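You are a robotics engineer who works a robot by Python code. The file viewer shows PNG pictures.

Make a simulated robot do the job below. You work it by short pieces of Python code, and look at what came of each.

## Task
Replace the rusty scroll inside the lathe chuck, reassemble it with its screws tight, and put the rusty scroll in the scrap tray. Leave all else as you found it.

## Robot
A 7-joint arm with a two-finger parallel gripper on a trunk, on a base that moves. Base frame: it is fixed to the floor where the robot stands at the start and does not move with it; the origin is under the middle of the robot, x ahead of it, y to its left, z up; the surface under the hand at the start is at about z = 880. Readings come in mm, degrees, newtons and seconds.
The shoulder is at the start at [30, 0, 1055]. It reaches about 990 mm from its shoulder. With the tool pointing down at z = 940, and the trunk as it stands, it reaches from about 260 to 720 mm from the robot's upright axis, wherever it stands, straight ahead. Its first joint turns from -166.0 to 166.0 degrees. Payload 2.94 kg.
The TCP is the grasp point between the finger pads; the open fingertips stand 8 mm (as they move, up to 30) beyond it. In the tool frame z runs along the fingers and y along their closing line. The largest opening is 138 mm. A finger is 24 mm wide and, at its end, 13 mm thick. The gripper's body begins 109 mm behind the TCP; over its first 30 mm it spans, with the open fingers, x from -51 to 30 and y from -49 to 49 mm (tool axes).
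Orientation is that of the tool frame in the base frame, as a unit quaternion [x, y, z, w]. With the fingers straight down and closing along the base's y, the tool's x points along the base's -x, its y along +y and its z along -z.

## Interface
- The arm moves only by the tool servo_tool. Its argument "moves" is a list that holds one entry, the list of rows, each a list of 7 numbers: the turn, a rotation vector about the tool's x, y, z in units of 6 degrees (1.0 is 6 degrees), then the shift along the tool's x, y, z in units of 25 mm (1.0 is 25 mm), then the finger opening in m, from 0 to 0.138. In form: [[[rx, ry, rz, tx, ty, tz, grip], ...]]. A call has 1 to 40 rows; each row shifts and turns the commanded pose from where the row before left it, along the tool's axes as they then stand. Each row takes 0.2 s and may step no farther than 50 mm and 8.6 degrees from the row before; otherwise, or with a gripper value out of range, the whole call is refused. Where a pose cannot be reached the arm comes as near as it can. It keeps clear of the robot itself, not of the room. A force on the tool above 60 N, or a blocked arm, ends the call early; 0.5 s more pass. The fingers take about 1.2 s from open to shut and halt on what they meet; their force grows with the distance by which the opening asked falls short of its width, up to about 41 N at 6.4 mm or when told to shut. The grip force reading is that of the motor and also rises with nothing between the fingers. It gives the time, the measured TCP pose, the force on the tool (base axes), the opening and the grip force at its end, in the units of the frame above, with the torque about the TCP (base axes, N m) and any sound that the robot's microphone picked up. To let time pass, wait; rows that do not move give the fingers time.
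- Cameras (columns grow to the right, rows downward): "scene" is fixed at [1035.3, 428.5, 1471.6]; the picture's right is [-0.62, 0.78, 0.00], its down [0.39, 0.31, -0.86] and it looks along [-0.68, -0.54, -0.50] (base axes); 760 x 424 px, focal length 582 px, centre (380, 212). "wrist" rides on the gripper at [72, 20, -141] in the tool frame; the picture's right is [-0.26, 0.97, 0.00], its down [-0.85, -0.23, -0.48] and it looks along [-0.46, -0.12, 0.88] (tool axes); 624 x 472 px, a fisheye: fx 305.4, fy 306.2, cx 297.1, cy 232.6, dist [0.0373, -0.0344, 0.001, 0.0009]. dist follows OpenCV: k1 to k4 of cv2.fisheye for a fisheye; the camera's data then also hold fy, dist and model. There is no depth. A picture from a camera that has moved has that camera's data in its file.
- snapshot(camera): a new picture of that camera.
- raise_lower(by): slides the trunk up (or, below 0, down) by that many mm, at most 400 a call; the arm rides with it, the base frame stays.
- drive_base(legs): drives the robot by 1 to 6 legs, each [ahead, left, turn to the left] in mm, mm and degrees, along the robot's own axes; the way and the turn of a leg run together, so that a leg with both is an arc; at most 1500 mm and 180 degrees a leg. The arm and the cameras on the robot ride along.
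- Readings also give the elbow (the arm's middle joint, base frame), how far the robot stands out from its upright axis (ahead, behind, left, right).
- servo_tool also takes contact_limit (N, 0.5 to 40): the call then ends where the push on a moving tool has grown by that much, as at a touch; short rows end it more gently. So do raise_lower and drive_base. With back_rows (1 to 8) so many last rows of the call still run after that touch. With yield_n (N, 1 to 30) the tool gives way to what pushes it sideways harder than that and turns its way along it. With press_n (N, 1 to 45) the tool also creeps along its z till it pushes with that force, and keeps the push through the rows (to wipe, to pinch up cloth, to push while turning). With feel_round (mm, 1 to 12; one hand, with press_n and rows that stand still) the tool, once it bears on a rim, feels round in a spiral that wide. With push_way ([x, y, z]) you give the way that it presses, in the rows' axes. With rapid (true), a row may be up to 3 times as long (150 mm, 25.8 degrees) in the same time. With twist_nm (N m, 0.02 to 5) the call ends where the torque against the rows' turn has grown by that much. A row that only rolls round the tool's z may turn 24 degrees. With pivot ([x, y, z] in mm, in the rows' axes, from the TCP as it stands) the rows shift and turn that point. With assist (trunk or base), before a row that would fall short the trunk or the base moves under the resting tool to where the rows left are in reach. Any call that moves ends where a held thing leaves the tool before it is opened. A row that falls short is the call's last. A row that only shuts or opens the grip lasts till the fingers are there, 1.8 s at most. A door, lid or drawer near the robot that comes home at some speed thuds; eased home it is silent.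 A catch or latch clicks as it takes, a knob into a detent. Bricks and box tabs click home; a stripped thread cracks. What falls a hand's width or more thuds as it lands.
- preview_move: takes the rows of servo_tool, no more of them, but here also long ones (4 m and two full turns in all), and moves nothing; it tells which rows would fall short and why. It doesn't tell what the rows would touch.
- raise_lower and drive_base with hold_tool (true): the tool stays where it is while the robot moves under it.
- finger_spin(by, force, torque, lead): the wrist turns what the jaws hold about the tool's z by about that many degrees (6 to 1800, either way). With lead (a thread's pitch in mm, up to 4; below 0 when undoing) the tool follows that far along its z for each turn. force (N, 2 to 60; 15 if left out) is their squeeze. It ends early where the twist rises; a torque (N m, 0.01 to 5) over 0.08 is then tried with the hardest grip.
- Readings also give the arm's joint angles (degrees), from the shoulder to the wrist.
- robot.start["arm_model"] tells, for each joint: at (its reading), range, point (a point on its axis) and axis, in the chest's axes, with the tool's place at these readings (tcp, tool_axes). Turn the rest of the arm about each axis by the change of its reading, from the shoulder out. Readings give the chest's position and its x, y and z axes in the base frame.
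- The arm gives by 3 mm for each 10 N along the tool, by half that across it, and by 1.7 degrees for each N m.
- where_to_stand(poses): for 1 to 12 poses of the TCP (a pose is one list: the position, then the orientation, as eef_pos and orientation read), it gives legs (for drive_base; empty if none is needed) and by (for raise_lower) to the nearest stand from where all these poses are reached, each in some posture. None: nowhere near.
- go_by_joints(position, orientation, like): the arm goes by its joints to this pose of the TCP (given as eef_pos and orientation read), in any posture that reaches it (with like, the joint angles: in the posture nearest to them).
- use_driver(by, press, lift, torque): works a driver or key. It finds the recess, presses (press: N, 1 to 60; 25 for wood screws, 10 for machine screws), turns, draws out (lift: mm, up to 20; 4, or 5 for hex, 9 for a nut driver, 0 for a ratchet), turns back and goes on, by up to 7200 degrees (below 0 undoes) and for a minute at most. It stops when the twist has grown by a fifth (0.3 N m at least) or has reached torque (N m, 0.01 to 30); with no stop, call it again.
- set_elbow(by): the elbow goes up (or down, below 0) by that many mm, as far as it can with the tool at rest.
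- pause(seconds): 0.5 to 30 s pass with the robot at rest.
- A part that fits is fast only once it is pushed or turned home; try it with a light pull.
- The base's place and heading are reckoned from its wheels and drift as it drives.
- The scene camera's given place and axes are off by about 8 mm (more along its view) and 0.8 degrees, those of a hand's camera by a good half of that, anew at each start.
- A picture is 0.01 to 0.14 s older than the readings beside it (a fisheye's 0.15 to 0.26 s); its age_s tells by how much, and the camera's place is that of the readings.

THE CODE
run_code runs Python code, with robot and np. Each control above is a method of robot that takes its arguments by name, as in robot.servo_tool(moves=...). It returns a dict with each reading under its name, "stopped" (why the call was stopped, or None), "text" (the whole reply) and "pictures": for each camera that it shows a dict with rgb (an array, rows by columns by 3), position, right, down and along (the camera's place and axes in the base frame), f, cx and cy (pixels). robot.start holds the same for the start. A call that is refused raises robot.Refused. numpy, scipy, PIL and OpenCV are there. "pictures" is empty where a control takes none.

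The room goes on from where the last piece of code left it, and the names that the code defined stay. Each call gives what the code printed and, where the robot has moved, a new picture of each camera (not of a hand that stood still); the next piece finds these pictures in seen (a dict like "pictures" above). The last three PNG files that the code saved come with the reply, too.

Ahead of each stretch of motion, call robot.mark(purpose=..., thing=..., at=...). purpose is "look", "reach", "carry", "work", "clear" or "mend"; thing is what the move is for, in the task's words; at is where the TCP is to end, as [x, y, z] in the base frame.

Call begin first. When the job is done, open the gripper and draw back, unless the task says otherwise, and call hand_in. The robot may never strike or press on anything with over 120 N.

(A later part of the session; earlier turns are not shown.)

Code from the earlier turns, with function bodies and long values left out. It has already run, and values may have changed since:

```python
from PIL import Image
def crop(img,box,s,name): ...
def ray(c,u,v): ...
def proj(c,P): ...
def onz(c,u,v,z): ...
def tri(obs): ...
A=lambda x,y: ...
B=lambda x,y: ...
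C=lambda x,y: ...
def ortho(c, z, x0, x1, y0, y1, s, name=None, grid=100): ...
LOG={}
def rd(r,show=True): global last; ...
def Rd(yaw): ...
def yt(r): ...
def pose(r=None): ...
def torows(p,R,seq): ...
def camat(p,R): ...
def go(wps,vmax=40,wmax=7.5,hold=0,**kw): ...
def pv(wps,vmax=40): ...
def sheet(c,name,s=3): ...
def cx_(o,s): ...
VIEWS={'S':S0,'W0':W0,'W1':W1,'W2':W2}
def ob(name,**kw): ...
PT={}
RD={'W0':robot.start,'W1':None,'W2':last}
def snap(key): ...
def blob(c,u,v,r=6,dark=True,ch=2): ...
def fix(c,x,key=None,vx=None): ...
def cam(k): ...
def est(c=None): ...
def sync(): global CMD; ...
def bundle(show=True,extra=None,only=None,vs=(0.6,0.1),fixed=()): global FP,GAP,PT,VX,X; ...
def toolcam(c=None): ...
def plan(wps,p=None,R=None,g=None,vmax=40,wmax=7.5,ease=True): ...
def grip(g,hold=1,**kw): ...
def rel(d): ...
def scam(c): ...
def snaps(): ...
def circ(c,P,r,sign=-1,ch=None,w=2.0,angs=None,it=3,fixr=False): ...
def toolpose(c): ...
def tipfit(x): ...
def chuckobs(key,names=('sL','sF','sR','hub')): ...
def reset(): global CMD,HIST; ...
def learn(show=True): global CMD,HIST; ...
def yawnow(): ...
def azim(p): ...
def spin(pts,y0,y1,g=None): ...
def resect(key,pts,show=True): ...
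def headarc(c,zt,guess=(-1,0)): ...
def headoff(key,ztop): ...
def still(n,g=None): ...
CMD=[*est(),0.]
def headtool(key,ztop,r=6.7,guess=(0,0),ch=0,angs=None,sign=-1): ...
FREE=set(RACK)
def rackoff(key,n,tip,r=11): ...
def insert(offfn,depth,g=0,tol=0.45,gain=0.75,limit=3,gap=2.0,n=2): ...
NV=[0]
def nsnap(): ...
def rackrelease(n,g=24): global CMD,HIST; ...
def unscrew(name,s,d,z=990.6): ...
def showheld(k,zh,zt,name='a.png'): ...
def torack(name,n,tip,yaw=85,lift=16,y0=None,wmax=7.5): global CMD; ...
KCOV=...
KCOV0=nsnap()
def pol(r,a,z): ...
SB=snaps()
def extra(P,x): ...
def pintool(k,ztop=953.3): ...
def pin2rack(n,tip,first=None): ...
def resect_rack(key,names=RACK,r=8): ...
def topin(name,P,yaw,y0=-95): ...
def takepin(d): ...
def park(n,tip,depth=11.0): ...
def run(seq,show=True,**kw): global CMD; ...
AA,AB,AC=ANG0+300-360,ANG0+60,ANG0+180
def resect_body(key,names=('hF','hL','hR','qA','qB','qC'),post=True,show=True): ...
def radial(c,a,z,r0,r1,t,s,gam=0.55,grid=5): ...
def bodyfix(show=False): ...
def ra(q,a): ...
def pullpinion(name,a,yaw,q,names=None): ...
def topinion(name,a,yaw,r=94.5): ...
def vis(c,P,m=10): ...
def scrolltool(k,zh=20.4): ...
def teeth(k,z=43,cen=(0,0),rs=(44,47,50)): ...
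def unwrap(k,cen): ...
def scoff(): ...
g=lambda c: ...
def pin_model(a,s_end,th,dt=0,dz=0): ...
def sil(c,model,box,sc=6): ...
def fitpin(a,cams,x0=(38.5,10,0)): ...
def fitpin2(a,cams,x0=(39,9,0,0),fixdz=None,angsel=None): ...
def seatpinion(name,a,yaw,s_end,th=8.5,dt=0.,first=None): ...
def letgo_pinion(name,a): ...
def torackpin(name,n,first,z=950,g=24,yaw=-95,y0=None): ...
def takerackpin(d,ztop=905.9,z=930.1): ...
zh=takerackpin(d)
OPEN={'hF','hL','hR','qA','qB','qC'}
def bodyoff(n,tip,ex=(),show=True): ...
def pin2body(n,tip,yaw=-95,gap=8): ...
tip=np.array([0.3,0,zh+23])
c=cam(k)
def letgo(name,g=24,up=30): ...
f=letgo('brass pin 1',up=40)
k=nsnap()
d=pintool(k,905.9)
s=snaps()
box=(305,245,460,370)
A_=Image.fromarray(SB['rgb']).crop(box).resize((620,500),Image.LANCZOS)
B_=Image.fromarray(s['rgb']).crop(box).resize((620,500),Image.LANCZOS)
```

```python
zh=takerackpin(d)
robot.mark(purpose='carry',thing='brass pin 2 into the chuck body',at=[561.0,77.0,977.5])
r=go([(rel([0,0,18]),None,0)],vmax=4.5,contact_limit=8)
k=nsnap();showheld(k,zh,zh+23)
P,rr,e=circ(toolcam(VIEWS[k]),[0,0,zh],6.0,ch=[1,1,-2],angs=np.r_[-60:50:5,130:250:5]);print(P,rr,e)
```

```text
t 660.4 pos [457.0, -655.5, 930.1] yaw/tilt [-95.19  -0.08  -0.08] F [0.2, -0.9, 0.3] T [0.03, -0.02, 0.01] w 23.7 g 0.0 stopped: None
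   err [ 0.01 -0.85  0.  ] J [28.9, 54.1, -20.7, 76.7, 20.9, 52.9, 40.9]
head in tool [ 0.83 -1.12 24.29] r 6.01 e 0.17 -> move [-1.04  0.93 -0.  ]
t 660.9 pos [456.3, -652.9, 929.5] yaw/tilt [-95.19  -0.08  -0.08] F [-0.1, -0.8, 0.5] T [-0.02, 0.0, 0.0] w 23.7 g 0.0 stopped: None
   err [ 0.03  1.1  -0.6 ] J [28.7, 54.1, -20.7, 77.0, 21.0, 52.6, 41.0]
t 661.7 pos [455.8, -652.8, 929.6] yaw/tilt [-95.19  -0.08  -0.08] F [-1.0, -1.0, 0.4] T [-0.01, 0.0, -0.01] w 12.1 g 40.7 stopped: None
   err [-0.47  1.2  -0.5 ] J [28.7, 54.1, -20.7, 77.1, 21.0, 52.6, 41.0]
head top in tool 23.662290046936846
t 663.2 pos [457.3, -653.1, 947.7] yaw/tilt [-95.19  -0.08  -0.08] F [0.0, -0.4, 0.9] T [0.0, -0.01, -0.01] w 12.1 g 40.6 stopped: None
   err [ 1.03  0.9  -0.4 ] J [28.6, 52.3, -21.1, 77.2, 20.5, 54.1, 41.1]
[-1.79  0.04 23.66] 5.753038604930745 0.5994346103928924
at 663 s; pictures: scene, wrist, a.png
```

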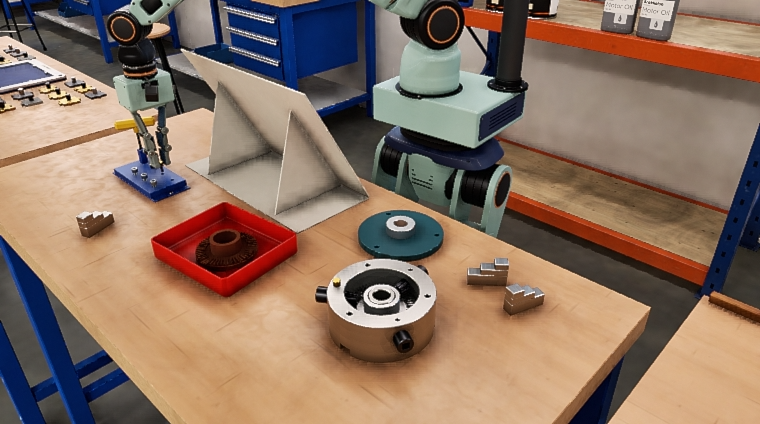

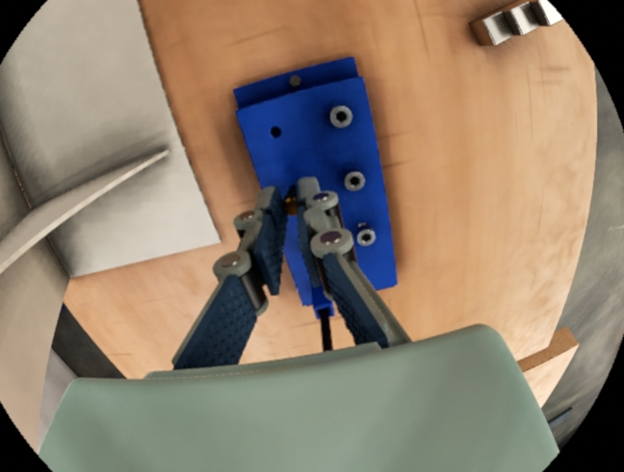

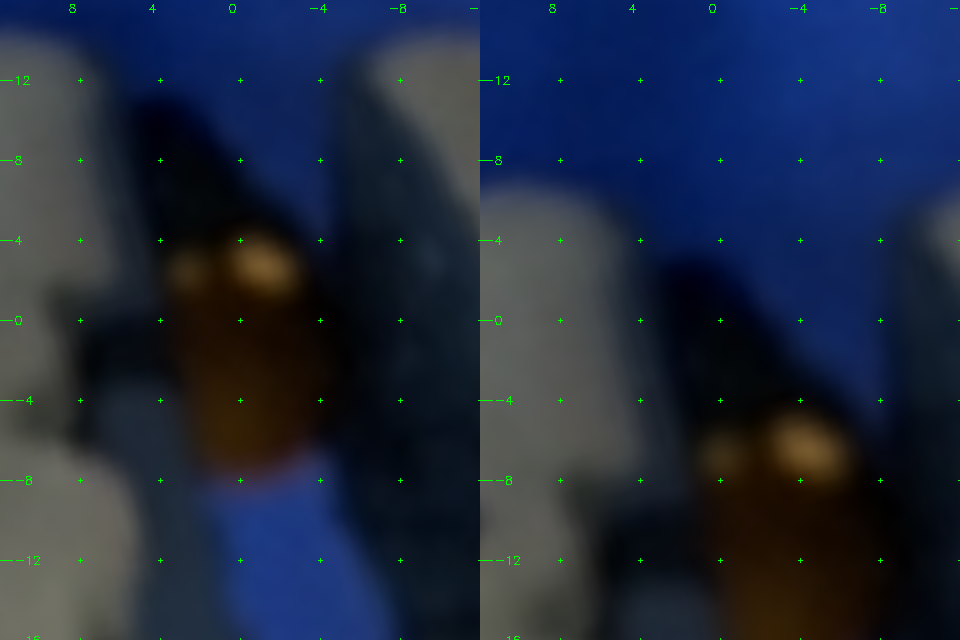

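```python
tip=np.array([-1.8,0,zh+23])
r=pin2body('qB',tip,yaw=-40)
d=bodyoff('qB',tip)
k='V%d'%NV[0];c=cam(k)
a=radial(c,AB,943.57,50,85,17,15);Image.fromarray(a).save('a.png')
```

```text
t 667.9 pos [561.6, 78.9, 998.2] yaw/tilt [-40.24   0.12   0.32] F [0.8, 0.0, 0.0] T [0.0, -0.02, 0.01] w 12.1 g 41.0 stopped: None
   err [ 2.    1.22 -0.04] J [-34.0, 55.2, -6.0, 59.1, 5.6, 65.7, 68.7]
   learn [ 1.26  0.07  0.02  0.02 -0.04 -0.1 ] est [561.95  78.09 997.94] est-cmd [ 1.1   0.34 -0.32] [ 0.21 -0.12 -0.11]
V101 VX [0.16 1.16 0.47 0.03 0.   0.01] ['hL', 'hR', 'qC', 'post'] res [-0.  -0.  -0.2 -0.  -0.   0.   0.4 -0. ]
hole - tip [-3.15 -0.25 -8.01] true-cmd [ 1.74  0.56 -0.02]
at 668 s; pictures: scene, wrist, a.png
```

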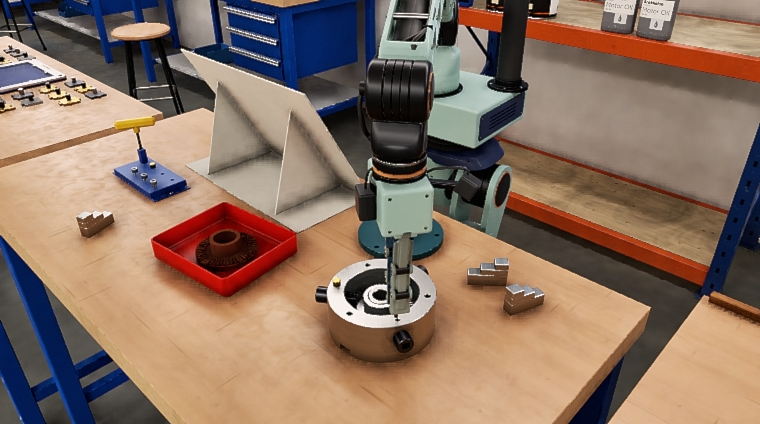

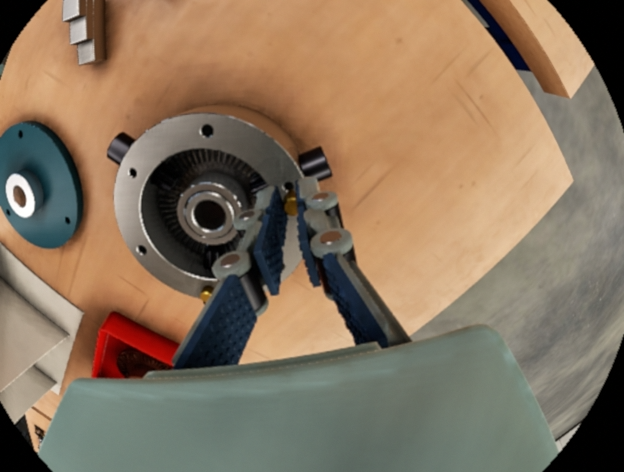

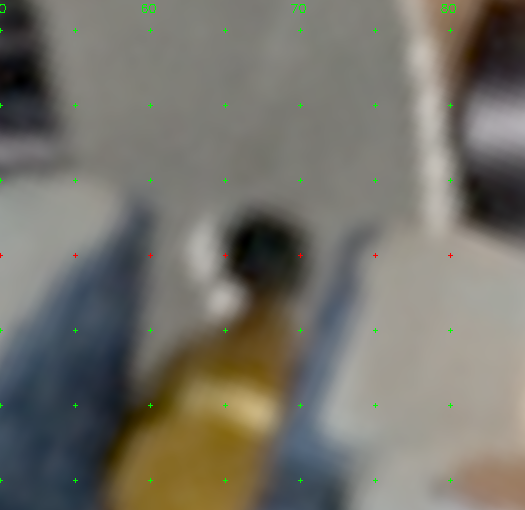

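```python
showheld(k,zh,zh+23)
P,rr,e=circ(toolcam(VIEWS[k]),[-1.8,0,zh],6.0,ch=[1,1,-2],angs=np.r_[-40:40:5,140:220:5],fixr=True);print(P,rr,e)
```

```text
[-1.99  0.46 23.66] 6.0 0.6196189877471684
at 668 s; pictures: a.png
```

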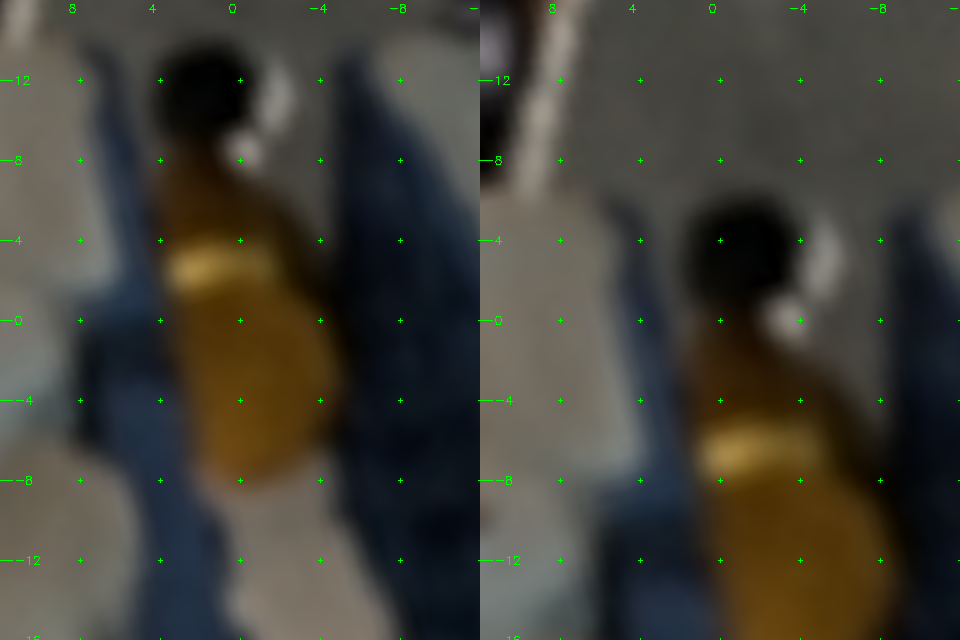

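```python
tip=np.array([-1.9,0,zh+23])
r=insert(lambda:bodyoff('qB',tip),depth=14.5,tol=0.45,n=2,gain=0.75,gap=1.5)
d=bodyoff('qB',tip);print('depth',d[2],'est head top',est()[0][2]-zh)
```

```text
V102 VX [ 0.12  1.08  0.28  0.01  0.   -0.02] ['hL', 'hR', 'qC'] res [ 0.1 -0.1 -0.1  0.   0.   0.1]
hole - tip [-3.17 -0.03 -7.84] true-cmd [ 1.67  0.41 -0.19]
V103 VX [ 0.45 -0.01  1.72 -0.07 -0.04  0.12] ['hF', 'hL', 'hR', 'qC', 'post'] res [-0.1  0.  -0.1 -0.1  0.   0.1 -0.1 -0.   0.5 -0. ]
hole - tip [-1.94  0.4  -6.99] true-cmd [2.73 0.02 2.76]
V104 VX [ 0.91 -0.14  1.54 -0.1  -0.03  0.09] ['hF', 'hL', 'hR', 'qC'] res [ 0.  -0.   0.1 -0.   0.1  0.1 -0.1  0. ]
hole - tip [ 0.23 -0.6  -1.33] true-cmd [2.04 0.82 2.59]
t 670.5 pos [557.3, 78.6, 977.2] yaw/tilt [-40.13   0.25   0.03] F [3.0, 1.9, 1.3] T [0.06, -0.09, -0.01] w 12.1 g 41.1 stopped: stopped in row 5: the force on the tool changed by as much as was asked; the commanded pose now lies on the row's line, as far along as the tool got
V105 VX [ 0.23  0.45 -0.   -0.05  0.02  0.01] ['hF', 'hL', 'hR', 'qC'] res [-0.2 -0.1  0.2 -0.2  0.1  0.3 -0.   0. ]
hole - tip [ 0.71 -0.08 13.16] true-cmd [ 1.37 -0.24 -0.13]
depth 13.160899770289575 est head top 953.4589720448107
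at 670 s; pictures: scene, wrist
```

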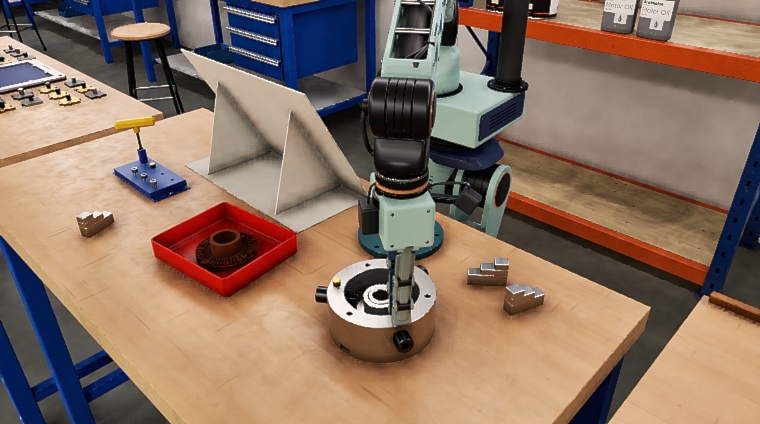

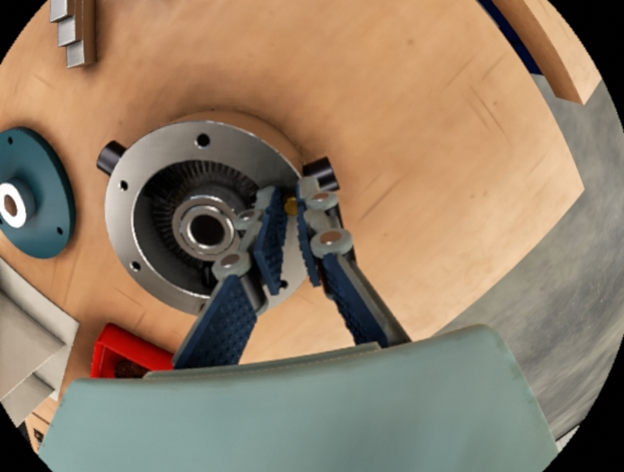

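```python
OPEN.discard('qB');FREE.add('rn2')
f=letgo('brass pin 2',up=40)
r=torackpin('brass pin 3','rn3',f)
k=nsnap();d=pintool(k,905.9)
s=snaps()
def cmpscene(ref,s,box=(305,245,460,370),name='a.png'):
    A_=Image.fromarray(ref['rgb']).crop(box);B_=Image.fromarray(s['rgb']).crop(box);sz=(A_.width*4,A_.height*4)
    Image.fromarray(np.hstack([np.array(A_.resize(sz,Image.LANCZOS)),np.array(B_.resize(sz,Image.LANCZOS))])).save(name)
cmpscene(SB,s)
```

```text
t 676.1 pos [455.7, -697.4, 951.0] yaw/tilt [-94.62   0.08  -0.08] F [-0.1, 0.2, -0.3] T [0.01, 0.01, -0.01] w 24.5 g 0.0 stopped: None
   err [ 2.07 -0.76  1.  ] J [33.2, 56.4, -20.7, 68.1, 20.3, 58.8, 39.0]
   learn [ 2.01 -0.56  1.23 -0.09 -0.04  0.16] est [ 455.52 -697.44  951.38] est-cmd [-0.12 -0.24  0.15] [ 0.   -0.06  0.2 ]
head in tool [-0.07 -3.76 45.48] r 5.88 e 0.12 -> move [-3.75  0.25 -0.  ]
at 676 s; pictures: scene, wrist, a.png
```

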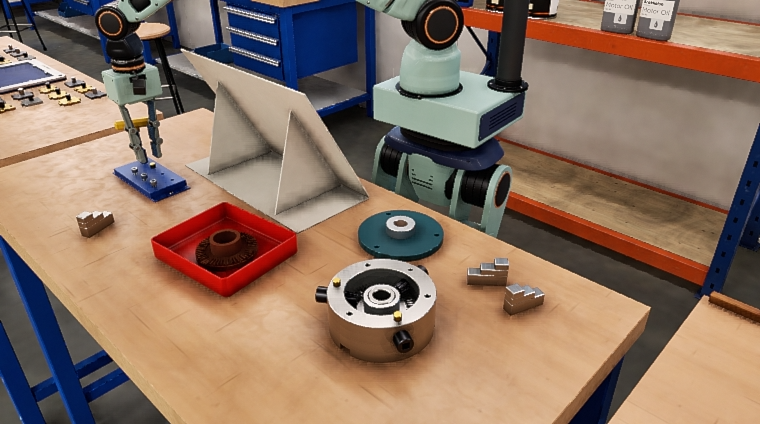

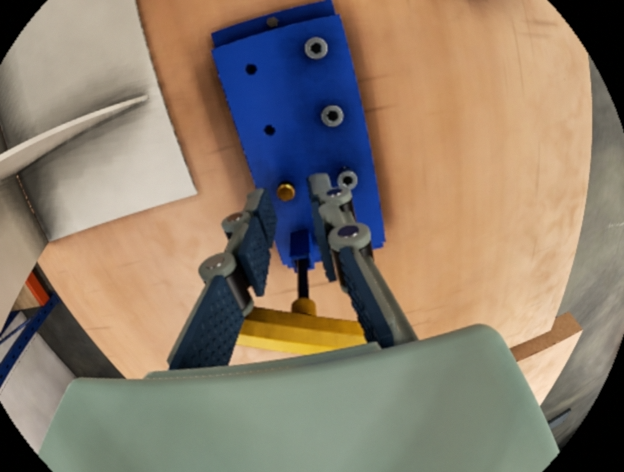

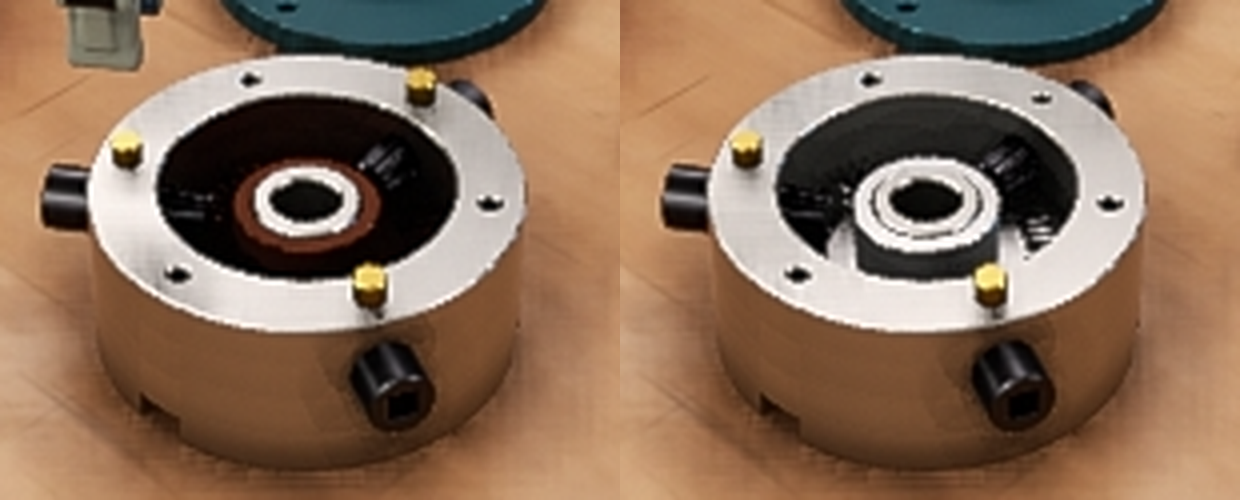

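```python
def takerackpin(d,ztop=905.9,z=930.1):
    go([(np.r_[CMD[0][:2]+0.8*d[:2],CMD[0][2]-12],None,24),(np.r_[CMD[0][:2]+0.8*d[:2],z],None,24)],vmax=10,hold=1);d=pintool(nsnap(),ztop)
    if np.hypot(*d[:2])>2.0: go([(rel(0.6*d),None,24)])
    grip(0,hold=0);zh=est()[0][2]-ztop;print('head top in tool',zh)
    return zh
zh=takerackpin(d)
robot.mark(purpose='carry',thing='brass pin 3 into the chuck body',at=[457.4,22.8,977.5])
r=go([(rel([0,0,18]),None,0)],vmax=4.5,contact_limit=8)
k=nsnap();showheld(k,zh,zh+23)
P,rr,e=circ(toolcam(VIEWS[k]),[0,0,zh],6.0,ch=[1,1,-2],angs=np.r_[-60:50:5,130:250:5]);print(P,rr,e)
```

```text
t 677.2 pos [452.9, -696.3, 930.7] yaw/tilt [-94.62   0.08  -0.08] F [0.0, -0.1, 0.3] T [-0.02, -0.01, -0.03] w 24.5 g 0.0 stopped: None
   err [0.27 0.7  0.6 ] J [33.4, 57.5, -20.3, 69.5, 20.7, 56.3, 38.4]
head in tool [-0.54  0.51 25.28] r 5.94 e 0.29 -> move [ 0.46 -0.58  0.  ]
t 678.0 pos [451.4, -696.9, 931.2] yaw/tilt [-94.62   0.16  -0.17] F [0.6, -0.7, 0.0] T [-0.02, -0.02, -0.03] w 11.9 g 41.3 stopped: None
   err [-1.23  0.1   1.1 ] J [33.5, 57.6, -20.3, 69.3, 20.7, 56.3, 38.4]
head top in tool 25.96116053214348
t 679.5 pos [452.1, -695.8, 949.4] yaw/tilt [-94.62   0.08  -0.08] F [-0.1, 0.8, 0.2] T [0.01, 0.02, -0.04] w 11.9 g 40.5 stopped: None
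   err [-0.53  1.2   1.3 ] J [33.2, 55.9, -20.7, 69.6, 20.3, 57.9, 38.6]
[ 0.37 -0.39 25.96] 6.0200565661548975 0.45117991429130544
at 680 s; pictures: scene, wrist, a.png
```

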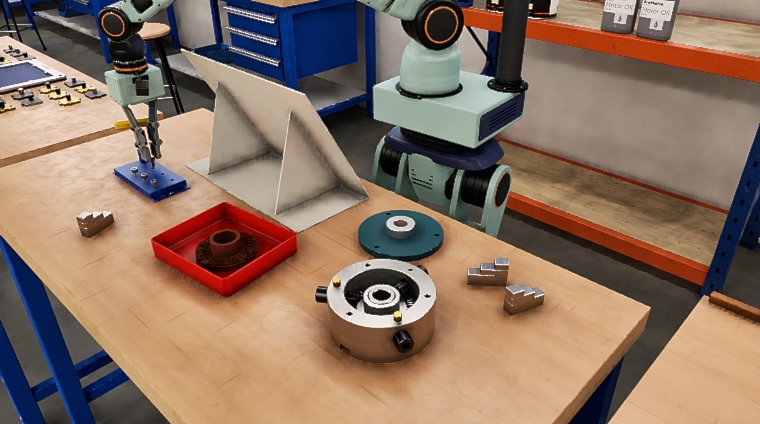

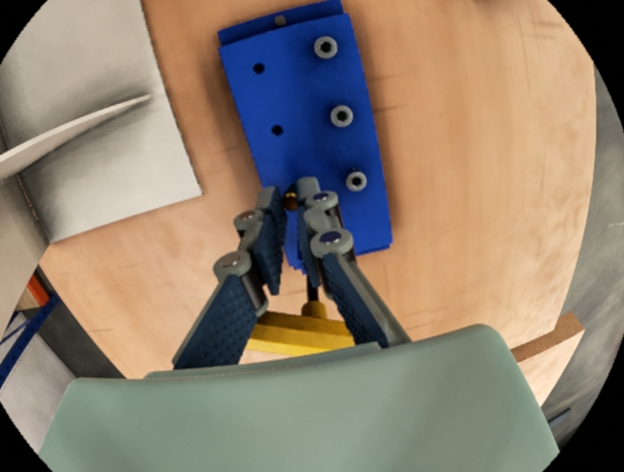

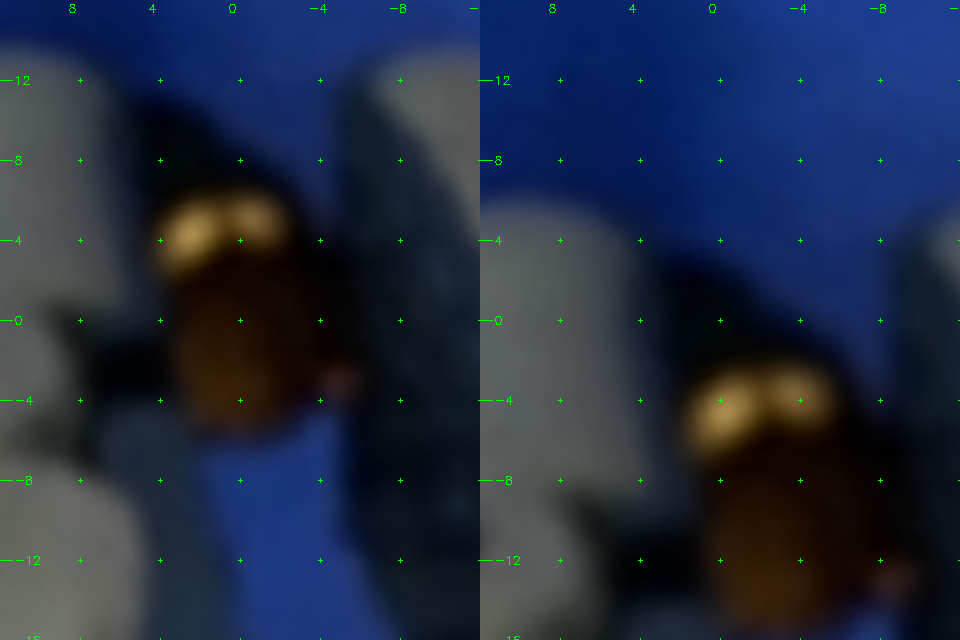

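```python
tip=np.array([0.2,0,zh+23])
r=pin2body('qC',tip,yaw=-95)
d=bodyoff('qC',tip)
k='V%d'%NV[0];showheld(k,zh,zh+23)
```

```text
t 684.3 pos [457.4, 23.6, 1001.7] yaw/tilt [-94.94  -0.15   0.17] F [0.2, 0.1, -0.2] T [0.01, 0.03, -0.01] w 11.9 g 40.9 stopped: None
   err [0.01 1.52 1.17] J [-44.1, 37.7, -17.1, 93.5, 13.9, 51.0, 116.6]
   learn [-0.03  0.63  0.65  0.05  0.1   0.01] est [ 457.3    24.05 1001.75] est-cmd [-0.07  1.34  0.57] [0.13 0.16 0.07]
V109 VX [ 0.79 -0.06 -0.03  0.   -0.08  0.09] ['hF', 'hL', 'post'] res [-0.   0.1 -0.1  0.1  0.4 -0.2]
hole - tip [-0.42 -1.98 -9.24] true-cmd [0.7  1.69 0.59]
at 684 s; pictures: scene, wrist, a.png
```

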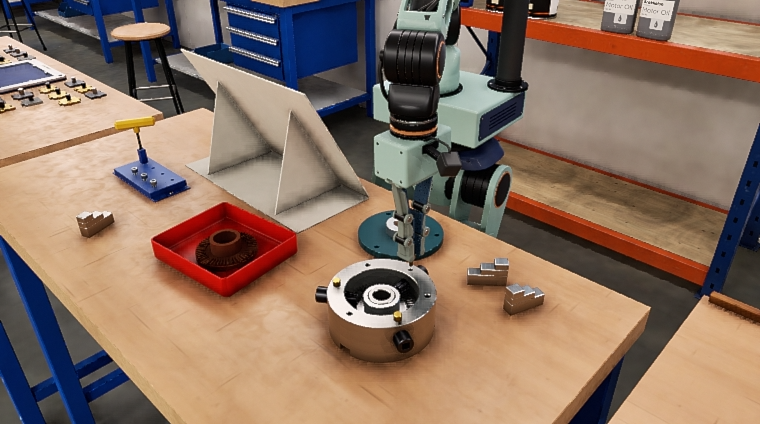

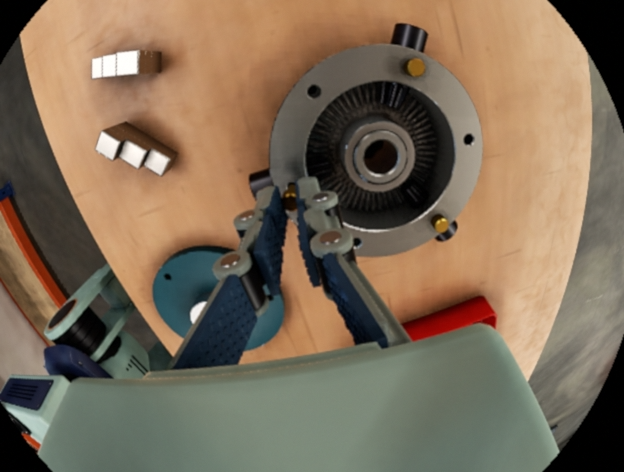

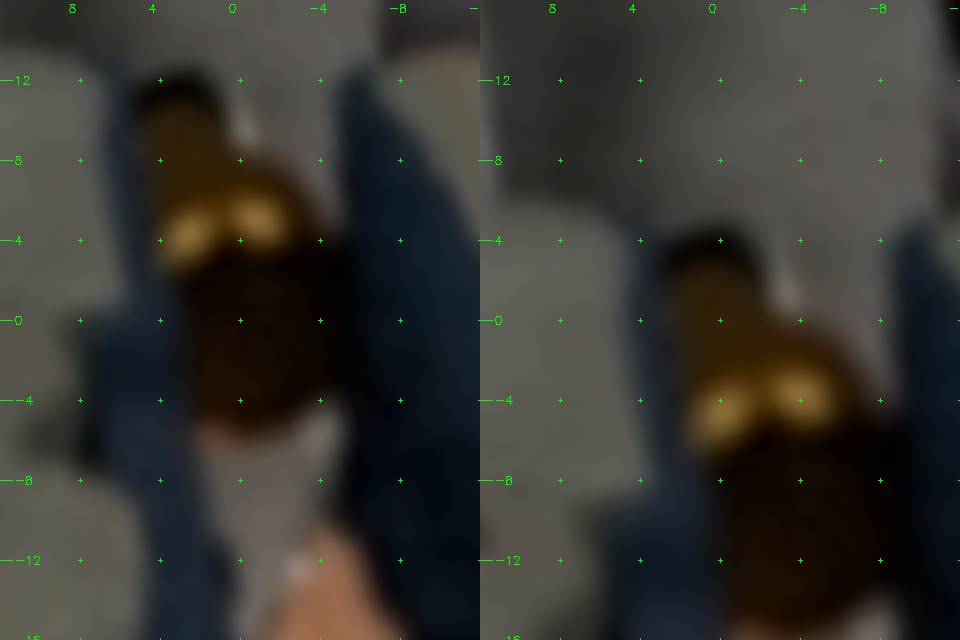

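```python
r=insert(lambda:bodyoff('qC',tip),depth=14.5,tol=0.45,n=2,gain=0.75,gap=1.5)
d=bodyoff('qC',tip);print('depth',d[2],'est head top',est()[0][2]-zh)
```

```text
V110 VX [ 0.79 -0.06 -0.03  0.   -0.08  0.09] ['hF', 'hL', 'post'] res [-0.   0.1 -0.1  0.1  0.4 -0.2]
hole - tip [-0.42 -1.98 -9.24] true-cmd [0.7  1.69 0.58]
V111 VX [-0.97  0.1  -0.29  0.08 -0.01 -0.02] ['hF', 'hL', 'hR', 'post'] res [ 0.1  0.1 -0.2  0.2 -0.2 -0.2  0.3 -0.1]
hole - tip [ 0.33  0.3  -5.52] true-cmd [0.35 0.89 1.51]
t 686.6 pos [456.8, 21.0, 978.3] yaw/tilt [-94.94  -0.23   0.42] F [0.8, 1.8, 0.0] T [0.06, -0.02, 0.02] w 11.9 g 41.0 stopped: None
   err [-0.25 -0.22  1.78] J [-43.6, 39.5, -16.5, 94.7, 14.7, 47.9, 115.7]
V112 VX [ 0.15  0.08  3.02 -0.01 -0.11  0.02] ['hF', 'hL', 'hR', 'post'] res [ 0.1  0.1 -0.2  0.1 -0.1 -0.   0.3 -0.2]
hole - tip [ 0.95  0.18 12.17] true-cmd [-0.44  0.93  3.84]
depth 12.169242681469086 est head top 951.8355067454665
at 687 s; pictures: scene, wrist
```

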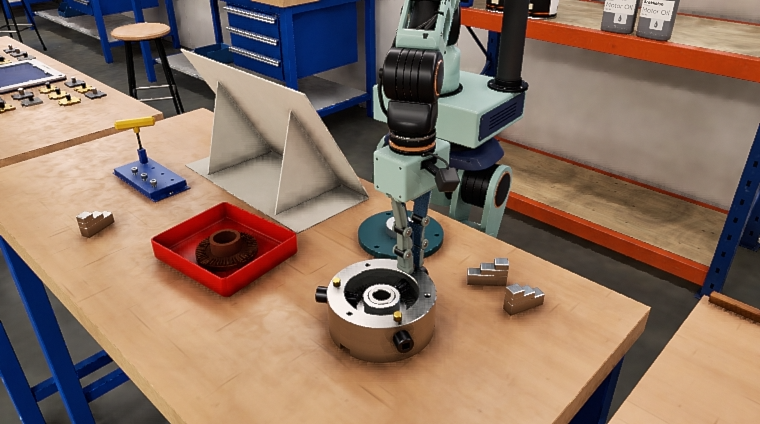

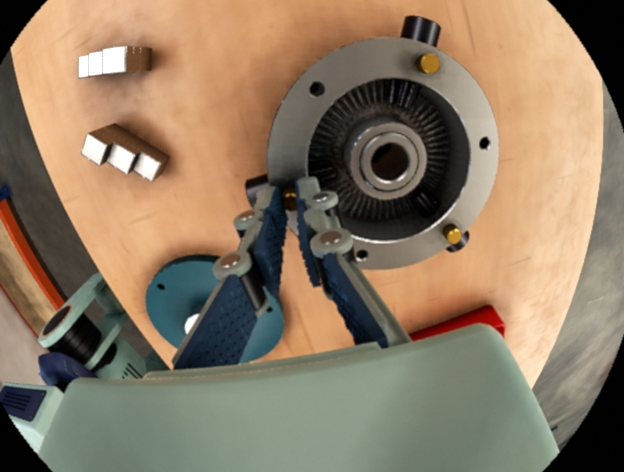

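```python
r=run(plan([(rel([0.3,0.3,-3]),None,0)],vmax=1.5,ease=False),contact_limit=3)
d=bodyoff('qC',tip);print('depth',d[2],'est head top',est()[0][2]-zh)
Image.fromarray(VIEWS[KCOV]['rgb']).save('a.png');Image.fromarray(VIEWS[KCOV0]['rgb']).save('b.png')
for kk in (KCOV,'V21',KCOV0,'V23','V24','V25'):
    print(kk,LOG[kk][0],LOG[kk][2],RD[kk]['eef_pos'],RD[kk]['width'],yt(RD[kk]))
```

```text
t 687.6 pos [456.8, 20.9, 978.3] yaw/tilt [-94.94  -0.14   0.49] F [0.1, 1.2, -0.4] T [0.03, 0.0, 0.01] w 11.9 g 40.3 stopped: stopped in row 2: the force on the tool changed by as much as was asked; the commanded pose now lies on the row's line, as far along as the tool got
V113 VX [-0.14  0.28 -0.03  0.05 -0.04  0.01] ['hF', 'hL', 'hR', 'post'] res [ 0.   0.1 -0.1  0.1 -0.1 -0.   0.2 -0.2]
hole - tip [ 0.9   0.17 14.25] true-cmd [-0.27  1.14 -0.02]
depth 14.2537146337786 est head top 952.3531709998897
V20 [ 524.8    18.65 1012.74] 72.0 [524.8, 17.8, 1013.7] 71.5 [-44.05  -0.15  -0.06]
V21 [524.19  20.07 990.5 ] 72.0 [524.7, 19.7, 989.1] 71.5 [-44.05  -0.11   0.04]
V22 [524.19  20.07 990.5 ] 0 [524.8, 19.7, 989.1] 53.7 [-44.05  -0.11   0.04]
V23 [ 524.19   20.07 1002.5 ] 0.0 [525.2, 19.0, 1003.6] 53.7 [-44.05  -0.21   0.09]
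V24 [ 312. -105.  950.] 0.0 [314.4, -102.3, 951.8] 53.7 [-44.05  -0.21   0.09]
V25 [ 312.25 -103.76  968.43] 72.0 [311.9, -105.2, 965.2] 72.5 [-44.05  -0.21   0.09]
at 688 s; pictures: scene, wrist, a.png, b.png
```

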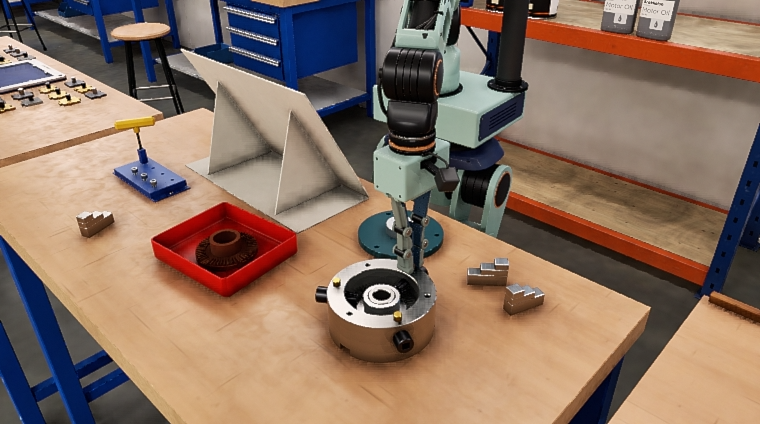

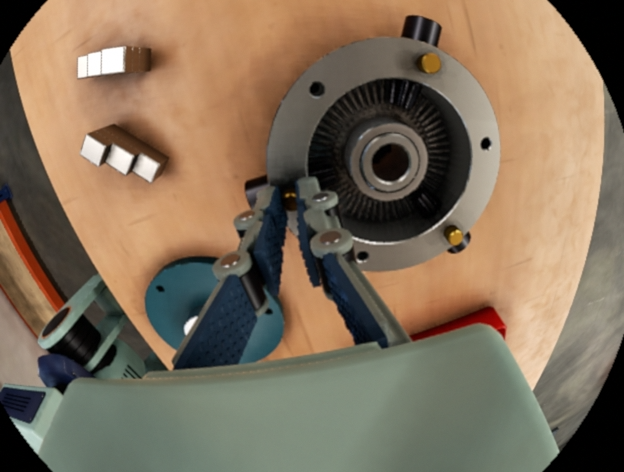

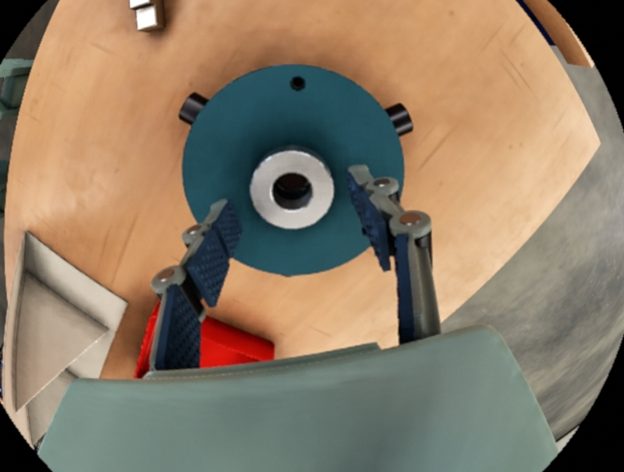

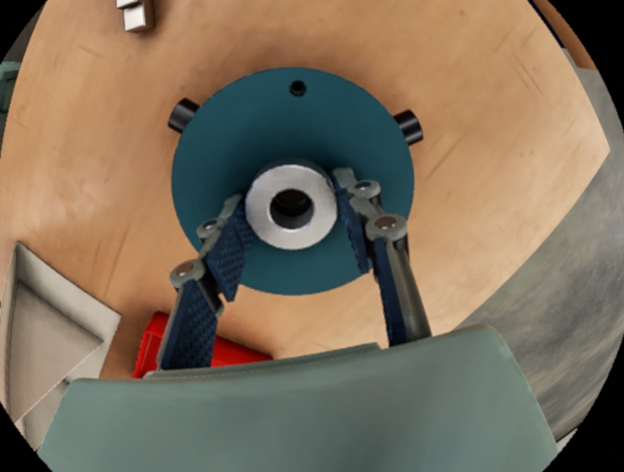

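```python
OPEN.discard('qC');FREE.add('rn3')
f=letgo('brass pin 3',up=32)
robot.mark(purpose='reach',thing='cover',at=[311.5,-103.8,926])
r=go(f+[((400,-30,1005),Rd(-72),72),((322,-96,975),Rd(-46),72),((311.8,-103.5,950),Rd(-44.05),72)],hold=2)
learn();k=nsnap()
s=snaps();cmpscene(SB,s)
def covertool(k,zhub,ex=None):
    "hub centre and screw hole of the cover in the tool frame; zhub: depth of the hub's top"
    ct=toolcam(VIEWS[k])
    P,rr,e=circ(ct,[0,0,zhub],26.5,ch=0,w=5,angs=ex);P,rr,e=circ(ct,P,rr,ch=0,w=2,angs=ex)
    H,hr,he=circ(ct,[P[0]+67.5*np.cos(np.radians(17.6)),P[1]-67.5*np.sin(np.radians(17.6))*-1,zhub+17.2],4.5,sign=1,ch=1,w=3)
    H,hr,he=circ(ct,H,hr,sign=1,ch=1,w=1.5)
    print(k,'hub',P,round(rr,2),round(e,2),'hole',H,round(hr,2),round(he,2),'R',np.hypot(*(H-P)[:2]).round(2),'ang',np.degrees(np.arctan2(H[1]-P[1],H[0]-P[0])).round(2))
    return P,H
covertool('V20',1013.2-974.6);covertool('V22',989.4-974.6,ex=np.r_[-60:60:5,120:240:5])
zc=est(VIEWS[k])[0][2]-(974.6-63.5)
P,H=covertool(k,zc)
Image.fromarray(np.hstack([ortho(toolcam(VIEWS['V20']),1013.2-957.4,-90,90,-90,90,3.5,None,20),ortho(toolcam(VIEWS[k]),zc+17.2,-90,90,-90,90,3.5,None,20)])).save('b.png')
```

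```text
t 690.6 pos [309.7, -105.1, 951.1] yaw/tilt [-44.41   0.13  -0.3 ] F [0.7, -1.1, 0.0] T [0.0, 0.0, 0.02] w 71.4 g 0.1 stopped: None
   err [-2.1 -1.6  1.1] J [-33.4, 21.5, -6.8, 134.0, 5.1, 24.8, 67.0]
   learn [-1.62 -0.49  0.68 -0.22 -0.01 -0.18] est [ 308.94 -104.82  950.89] est-cmd [-1.24 -0.83  0.22] [-0.18 -0.05 -0.15]
V20 hub [ 1.7   0.73 38.6 ] 27.17 0.19 hole [65.82 22.01 55.8 ] 4.58 0.16 R 67.55 ang 18.37
V22 hub [-0.07  0.24 14.8 ] 26.92 0.14 hole [63.65 21.57 32.  ] 4.56 0.16 R 67.2 ang 18.51
V114 hub [-1.56  3.66 39.79] 26.81 0.23 hole [62.24 24.37 56.99] 4.47 0.29 R 67.07 ang 17.99
at 691 s; pictures: scene, wrist, a.png, b.png
```

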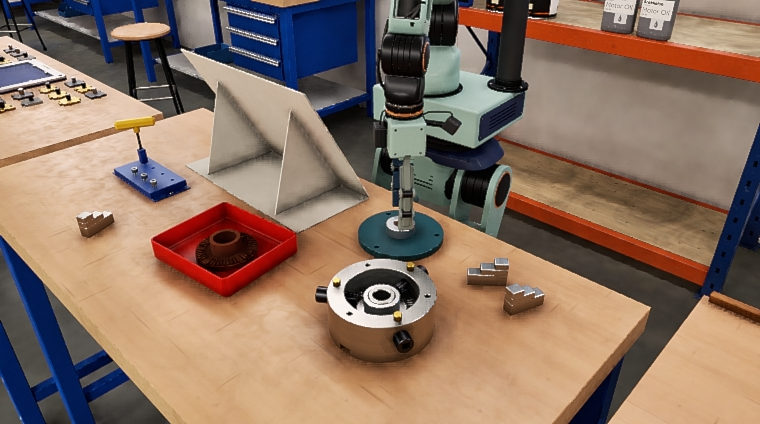

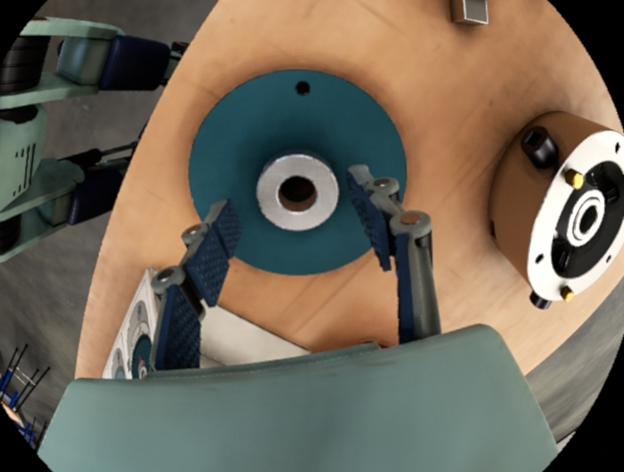

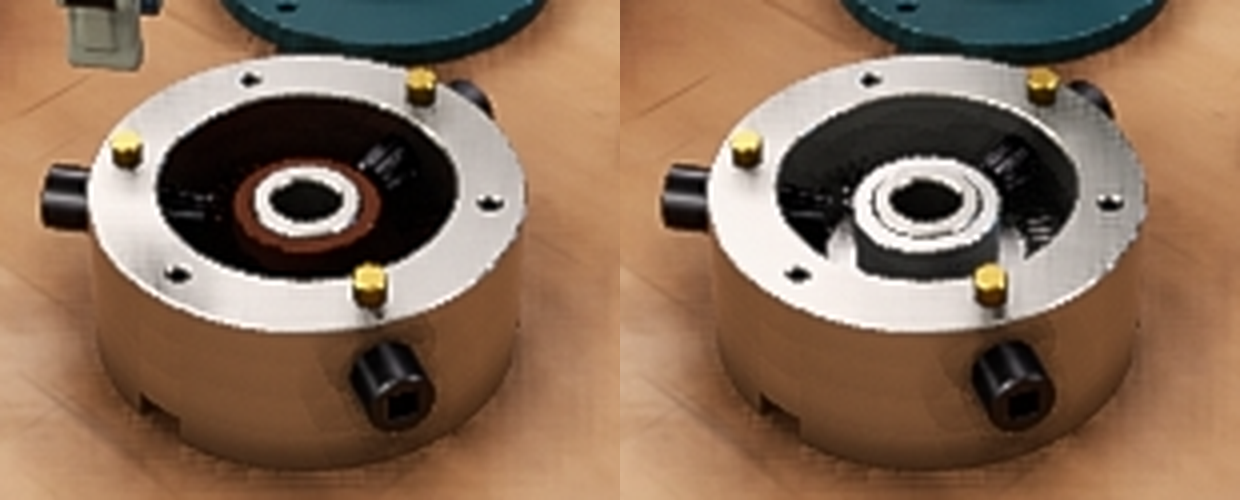

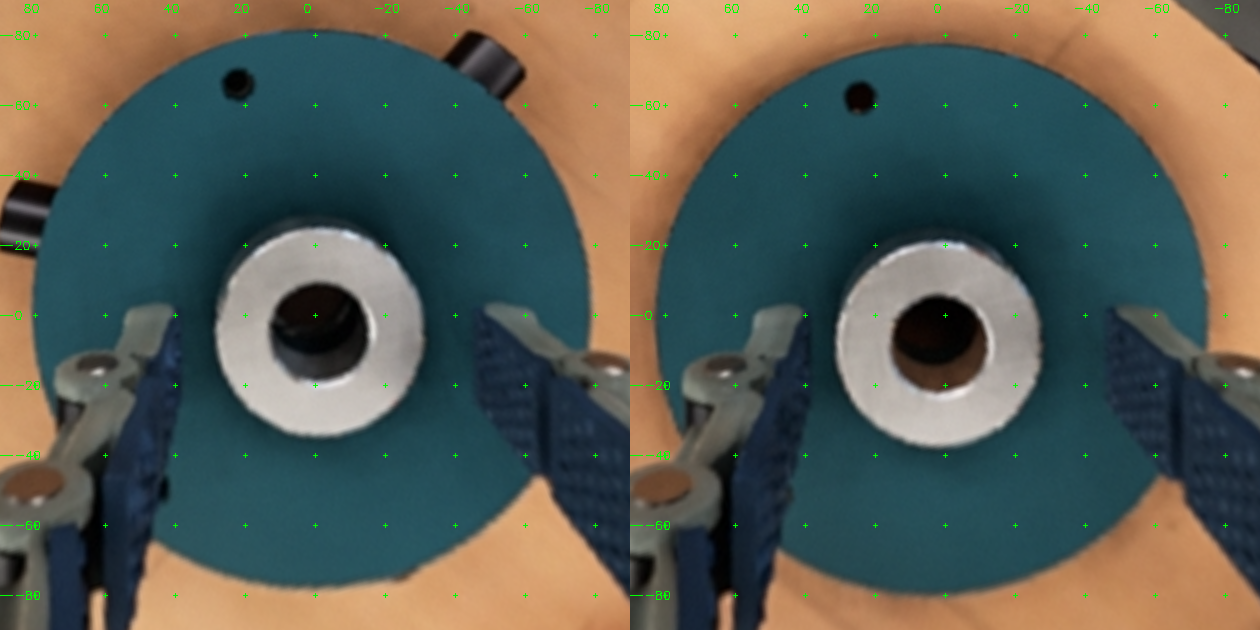

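```python
def goldc(s,P):
    c=scam(s);u,v=proj(c,P-[0,0,4])[0];u0,v0=int(round(u)),int(round(v));w=s['rgb'][v0-8:v0+9,u0-8:u0+9].astype(float)
    a=np.clip((w[...,0]+w[...,1]-2*w[...,2])/(w.sum(2)+30)-0.3,0,0.25);yy,xx=np.mgrid[v0-8:v0+9,u0-8:u0+9]
    a*=np.hypot(xx-u,yy-v)<7.5
    return np.array([(a*xx).sum(),(a*yy).sum()])/a.sum()
for n in ('pA','pB','pC'): print(n,goldc(s,PT[n])-goldc(SB,PT[n]))
d=CMD[1].apply([-1.9,3.6,0])
r=go([(rel(0.8*d+[0,0,-10]),None,72),(rel(0.8*d+[0,0,-25.5]),None,72)],vmax=12,hold=2)
k=nsnap();P,H=covertool(k,est(VIEWS[k])[0][2]-910.0,ex=np.r_[-60:60:5,120:240:5])
```

```text
pA [-0.07  0.01]
pB [0.26 0.96]
pC [0.23 0.02]
t 691.9 pos [313.7, -102.1, 925.6] yaw/tilt [-44.52  -0.02  -0.36] F [0.0, 0.4, 0.3] T [-0.02, 0.01, -0.01] w 71.4 g 0.0 stopped: None
   err [0.42 0.88 0.43] J [-32.6, 26.1, -5.8, 133.1, 6.1, 21.2, 66.3]
V115 hub [-1.39 -1.8  16.32] 26.9 0.16 hole [62.99 19.23 33.52] 4.34 0.22 R 67.73 ang 18.09
at 692 s; pictures: scene, wrist
```

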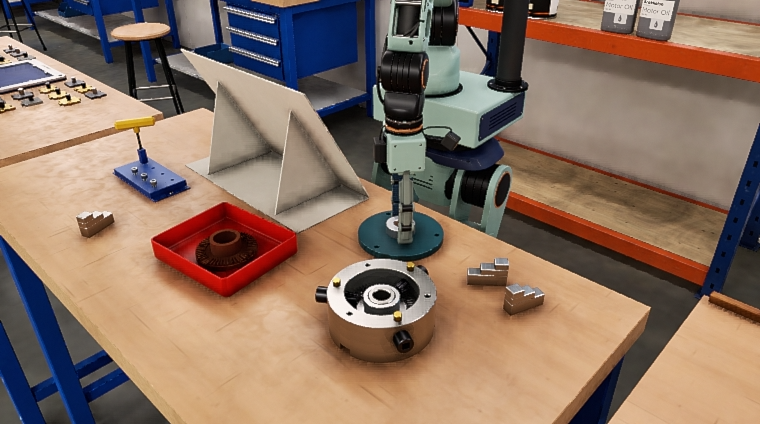

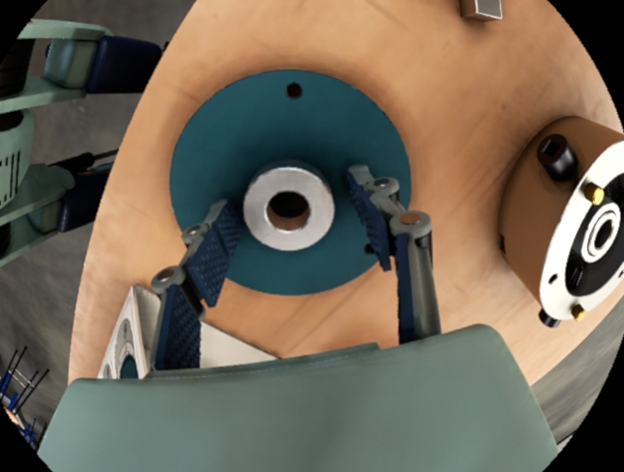

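```python
d=CMD[1].apply([-1.4,-1.8,0])
r=run([(rel(0.55*d+[0,0,-0.6]),CMD[1],60.),(rel(0.55*d+[0,0,-0.6]),CMD[1],0.),(rel(0.55*d+[0,0,-0.6]),CMD[1],0.)])
r=grip(0,hold=0)
k=nsnap();zg=est(VIEWS[k])[0][2]-910.0;P,H=covertool(k,zg,ex=np.r_[-60:60:5,120:240:5])
```

```text
t 693.0 pos [312.5, -104.1, 924.1] yaw/tilt [-44.05  -0.02  -0.36] F [-1.9, -0.8, 0.4] T [0.28, -0.31, 0.04] w 53.6 g 40.6 stopped: None
   err [-0.64  0.13 -0.48] J [-32.2, 26.2, -5.6, 133.3, 6.0, 21.0, 65.6]
t 693.3 pos [312.5, -104.2, 924.1] yaw/tilt [-44.05  -0.02  -0.36] F [-2.4, -1.3, -0.3] T [0.4, -0.34, 0.07] w 53.6 g 40.4 stopped: None
   err [-0.64  0.03 -0.48] J [-32.1, 26.1, -5.6, 133.4, 6.0, 20.9, 65.6]
V116 hub [ 0.25  0.38 14.53] 26.8 0.19 hole [64.13 21.76 31.73] 4.36 0.34 R 67.36 ang 18.5
at 693 s; pictures: scene, wrist
```

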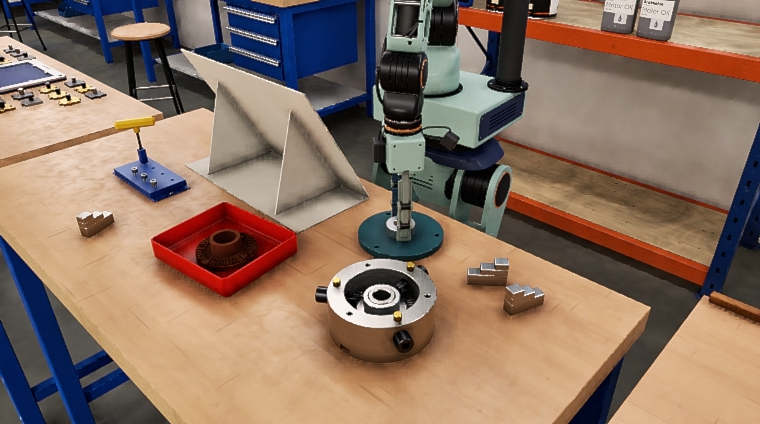

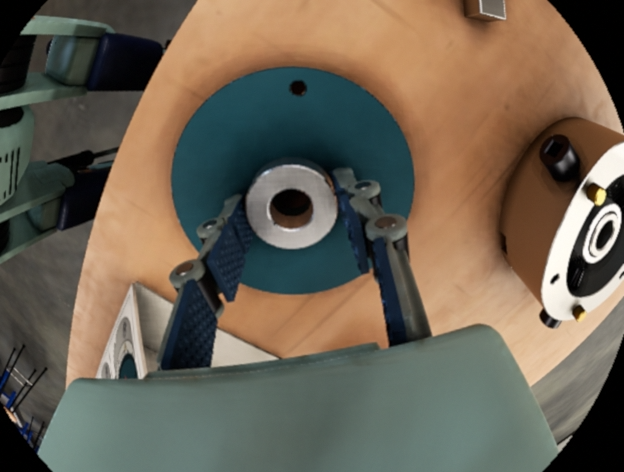

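```python
robot.mark(purpose='carry',thing='cover onto the chuck',at=[524.8,19.7,989.3])
CMD[2]=0.
p0=CMD[0].copy()
wp=[(p0+[0,0,25],None,0),(p0+[14,8,75],None,0),((365,-73,1032),None,0),((500,5,1034),Rd(-44.05),0),((522,18,1020),None,0),((524.8,19.5,1006),None,0)]
r=go(wp,vmax=32,hold=2);learn();k=nsnap()
covertool(k,14.6,ex=np.r_[-60:60:5,120:240:5])
Image.fromarray(np.hstack([VIEWS['V23']['rgb'],VIEWS[k]['rgb']])).save('a.png')
```

```text
t 697.0 pos [526.3, 18.5, 1005.1] yaw/tilt [-44.05  -0.02  -0.36] F [-0.1, -0.2, -8.3] T [0.01, -0.02, 0.01] w 53.6 g 40.1 stopped: None
   err [ 1.5 -1.  -0.9] J [-32.4, 44.6, -6.7, 78.3, 5.2, 57.6, 68.9]
   learn [ 0.72 -0.29 -0.57 -0.15  0.02 -0.02] est [ 526.88   18.5  1004.71] est-cmd [ 1.37 -0.72 -0.71] [-0.31 -0.04  0.1 ]
V117 hub [ 0.26  0.31 14.6 ] 26.84 0.09 hole [64.03 21.75 31.8 ] 4.46 0.34 R 67.27 ang 18.59
at 697 s; pictures: scene, wrist, a.png
```

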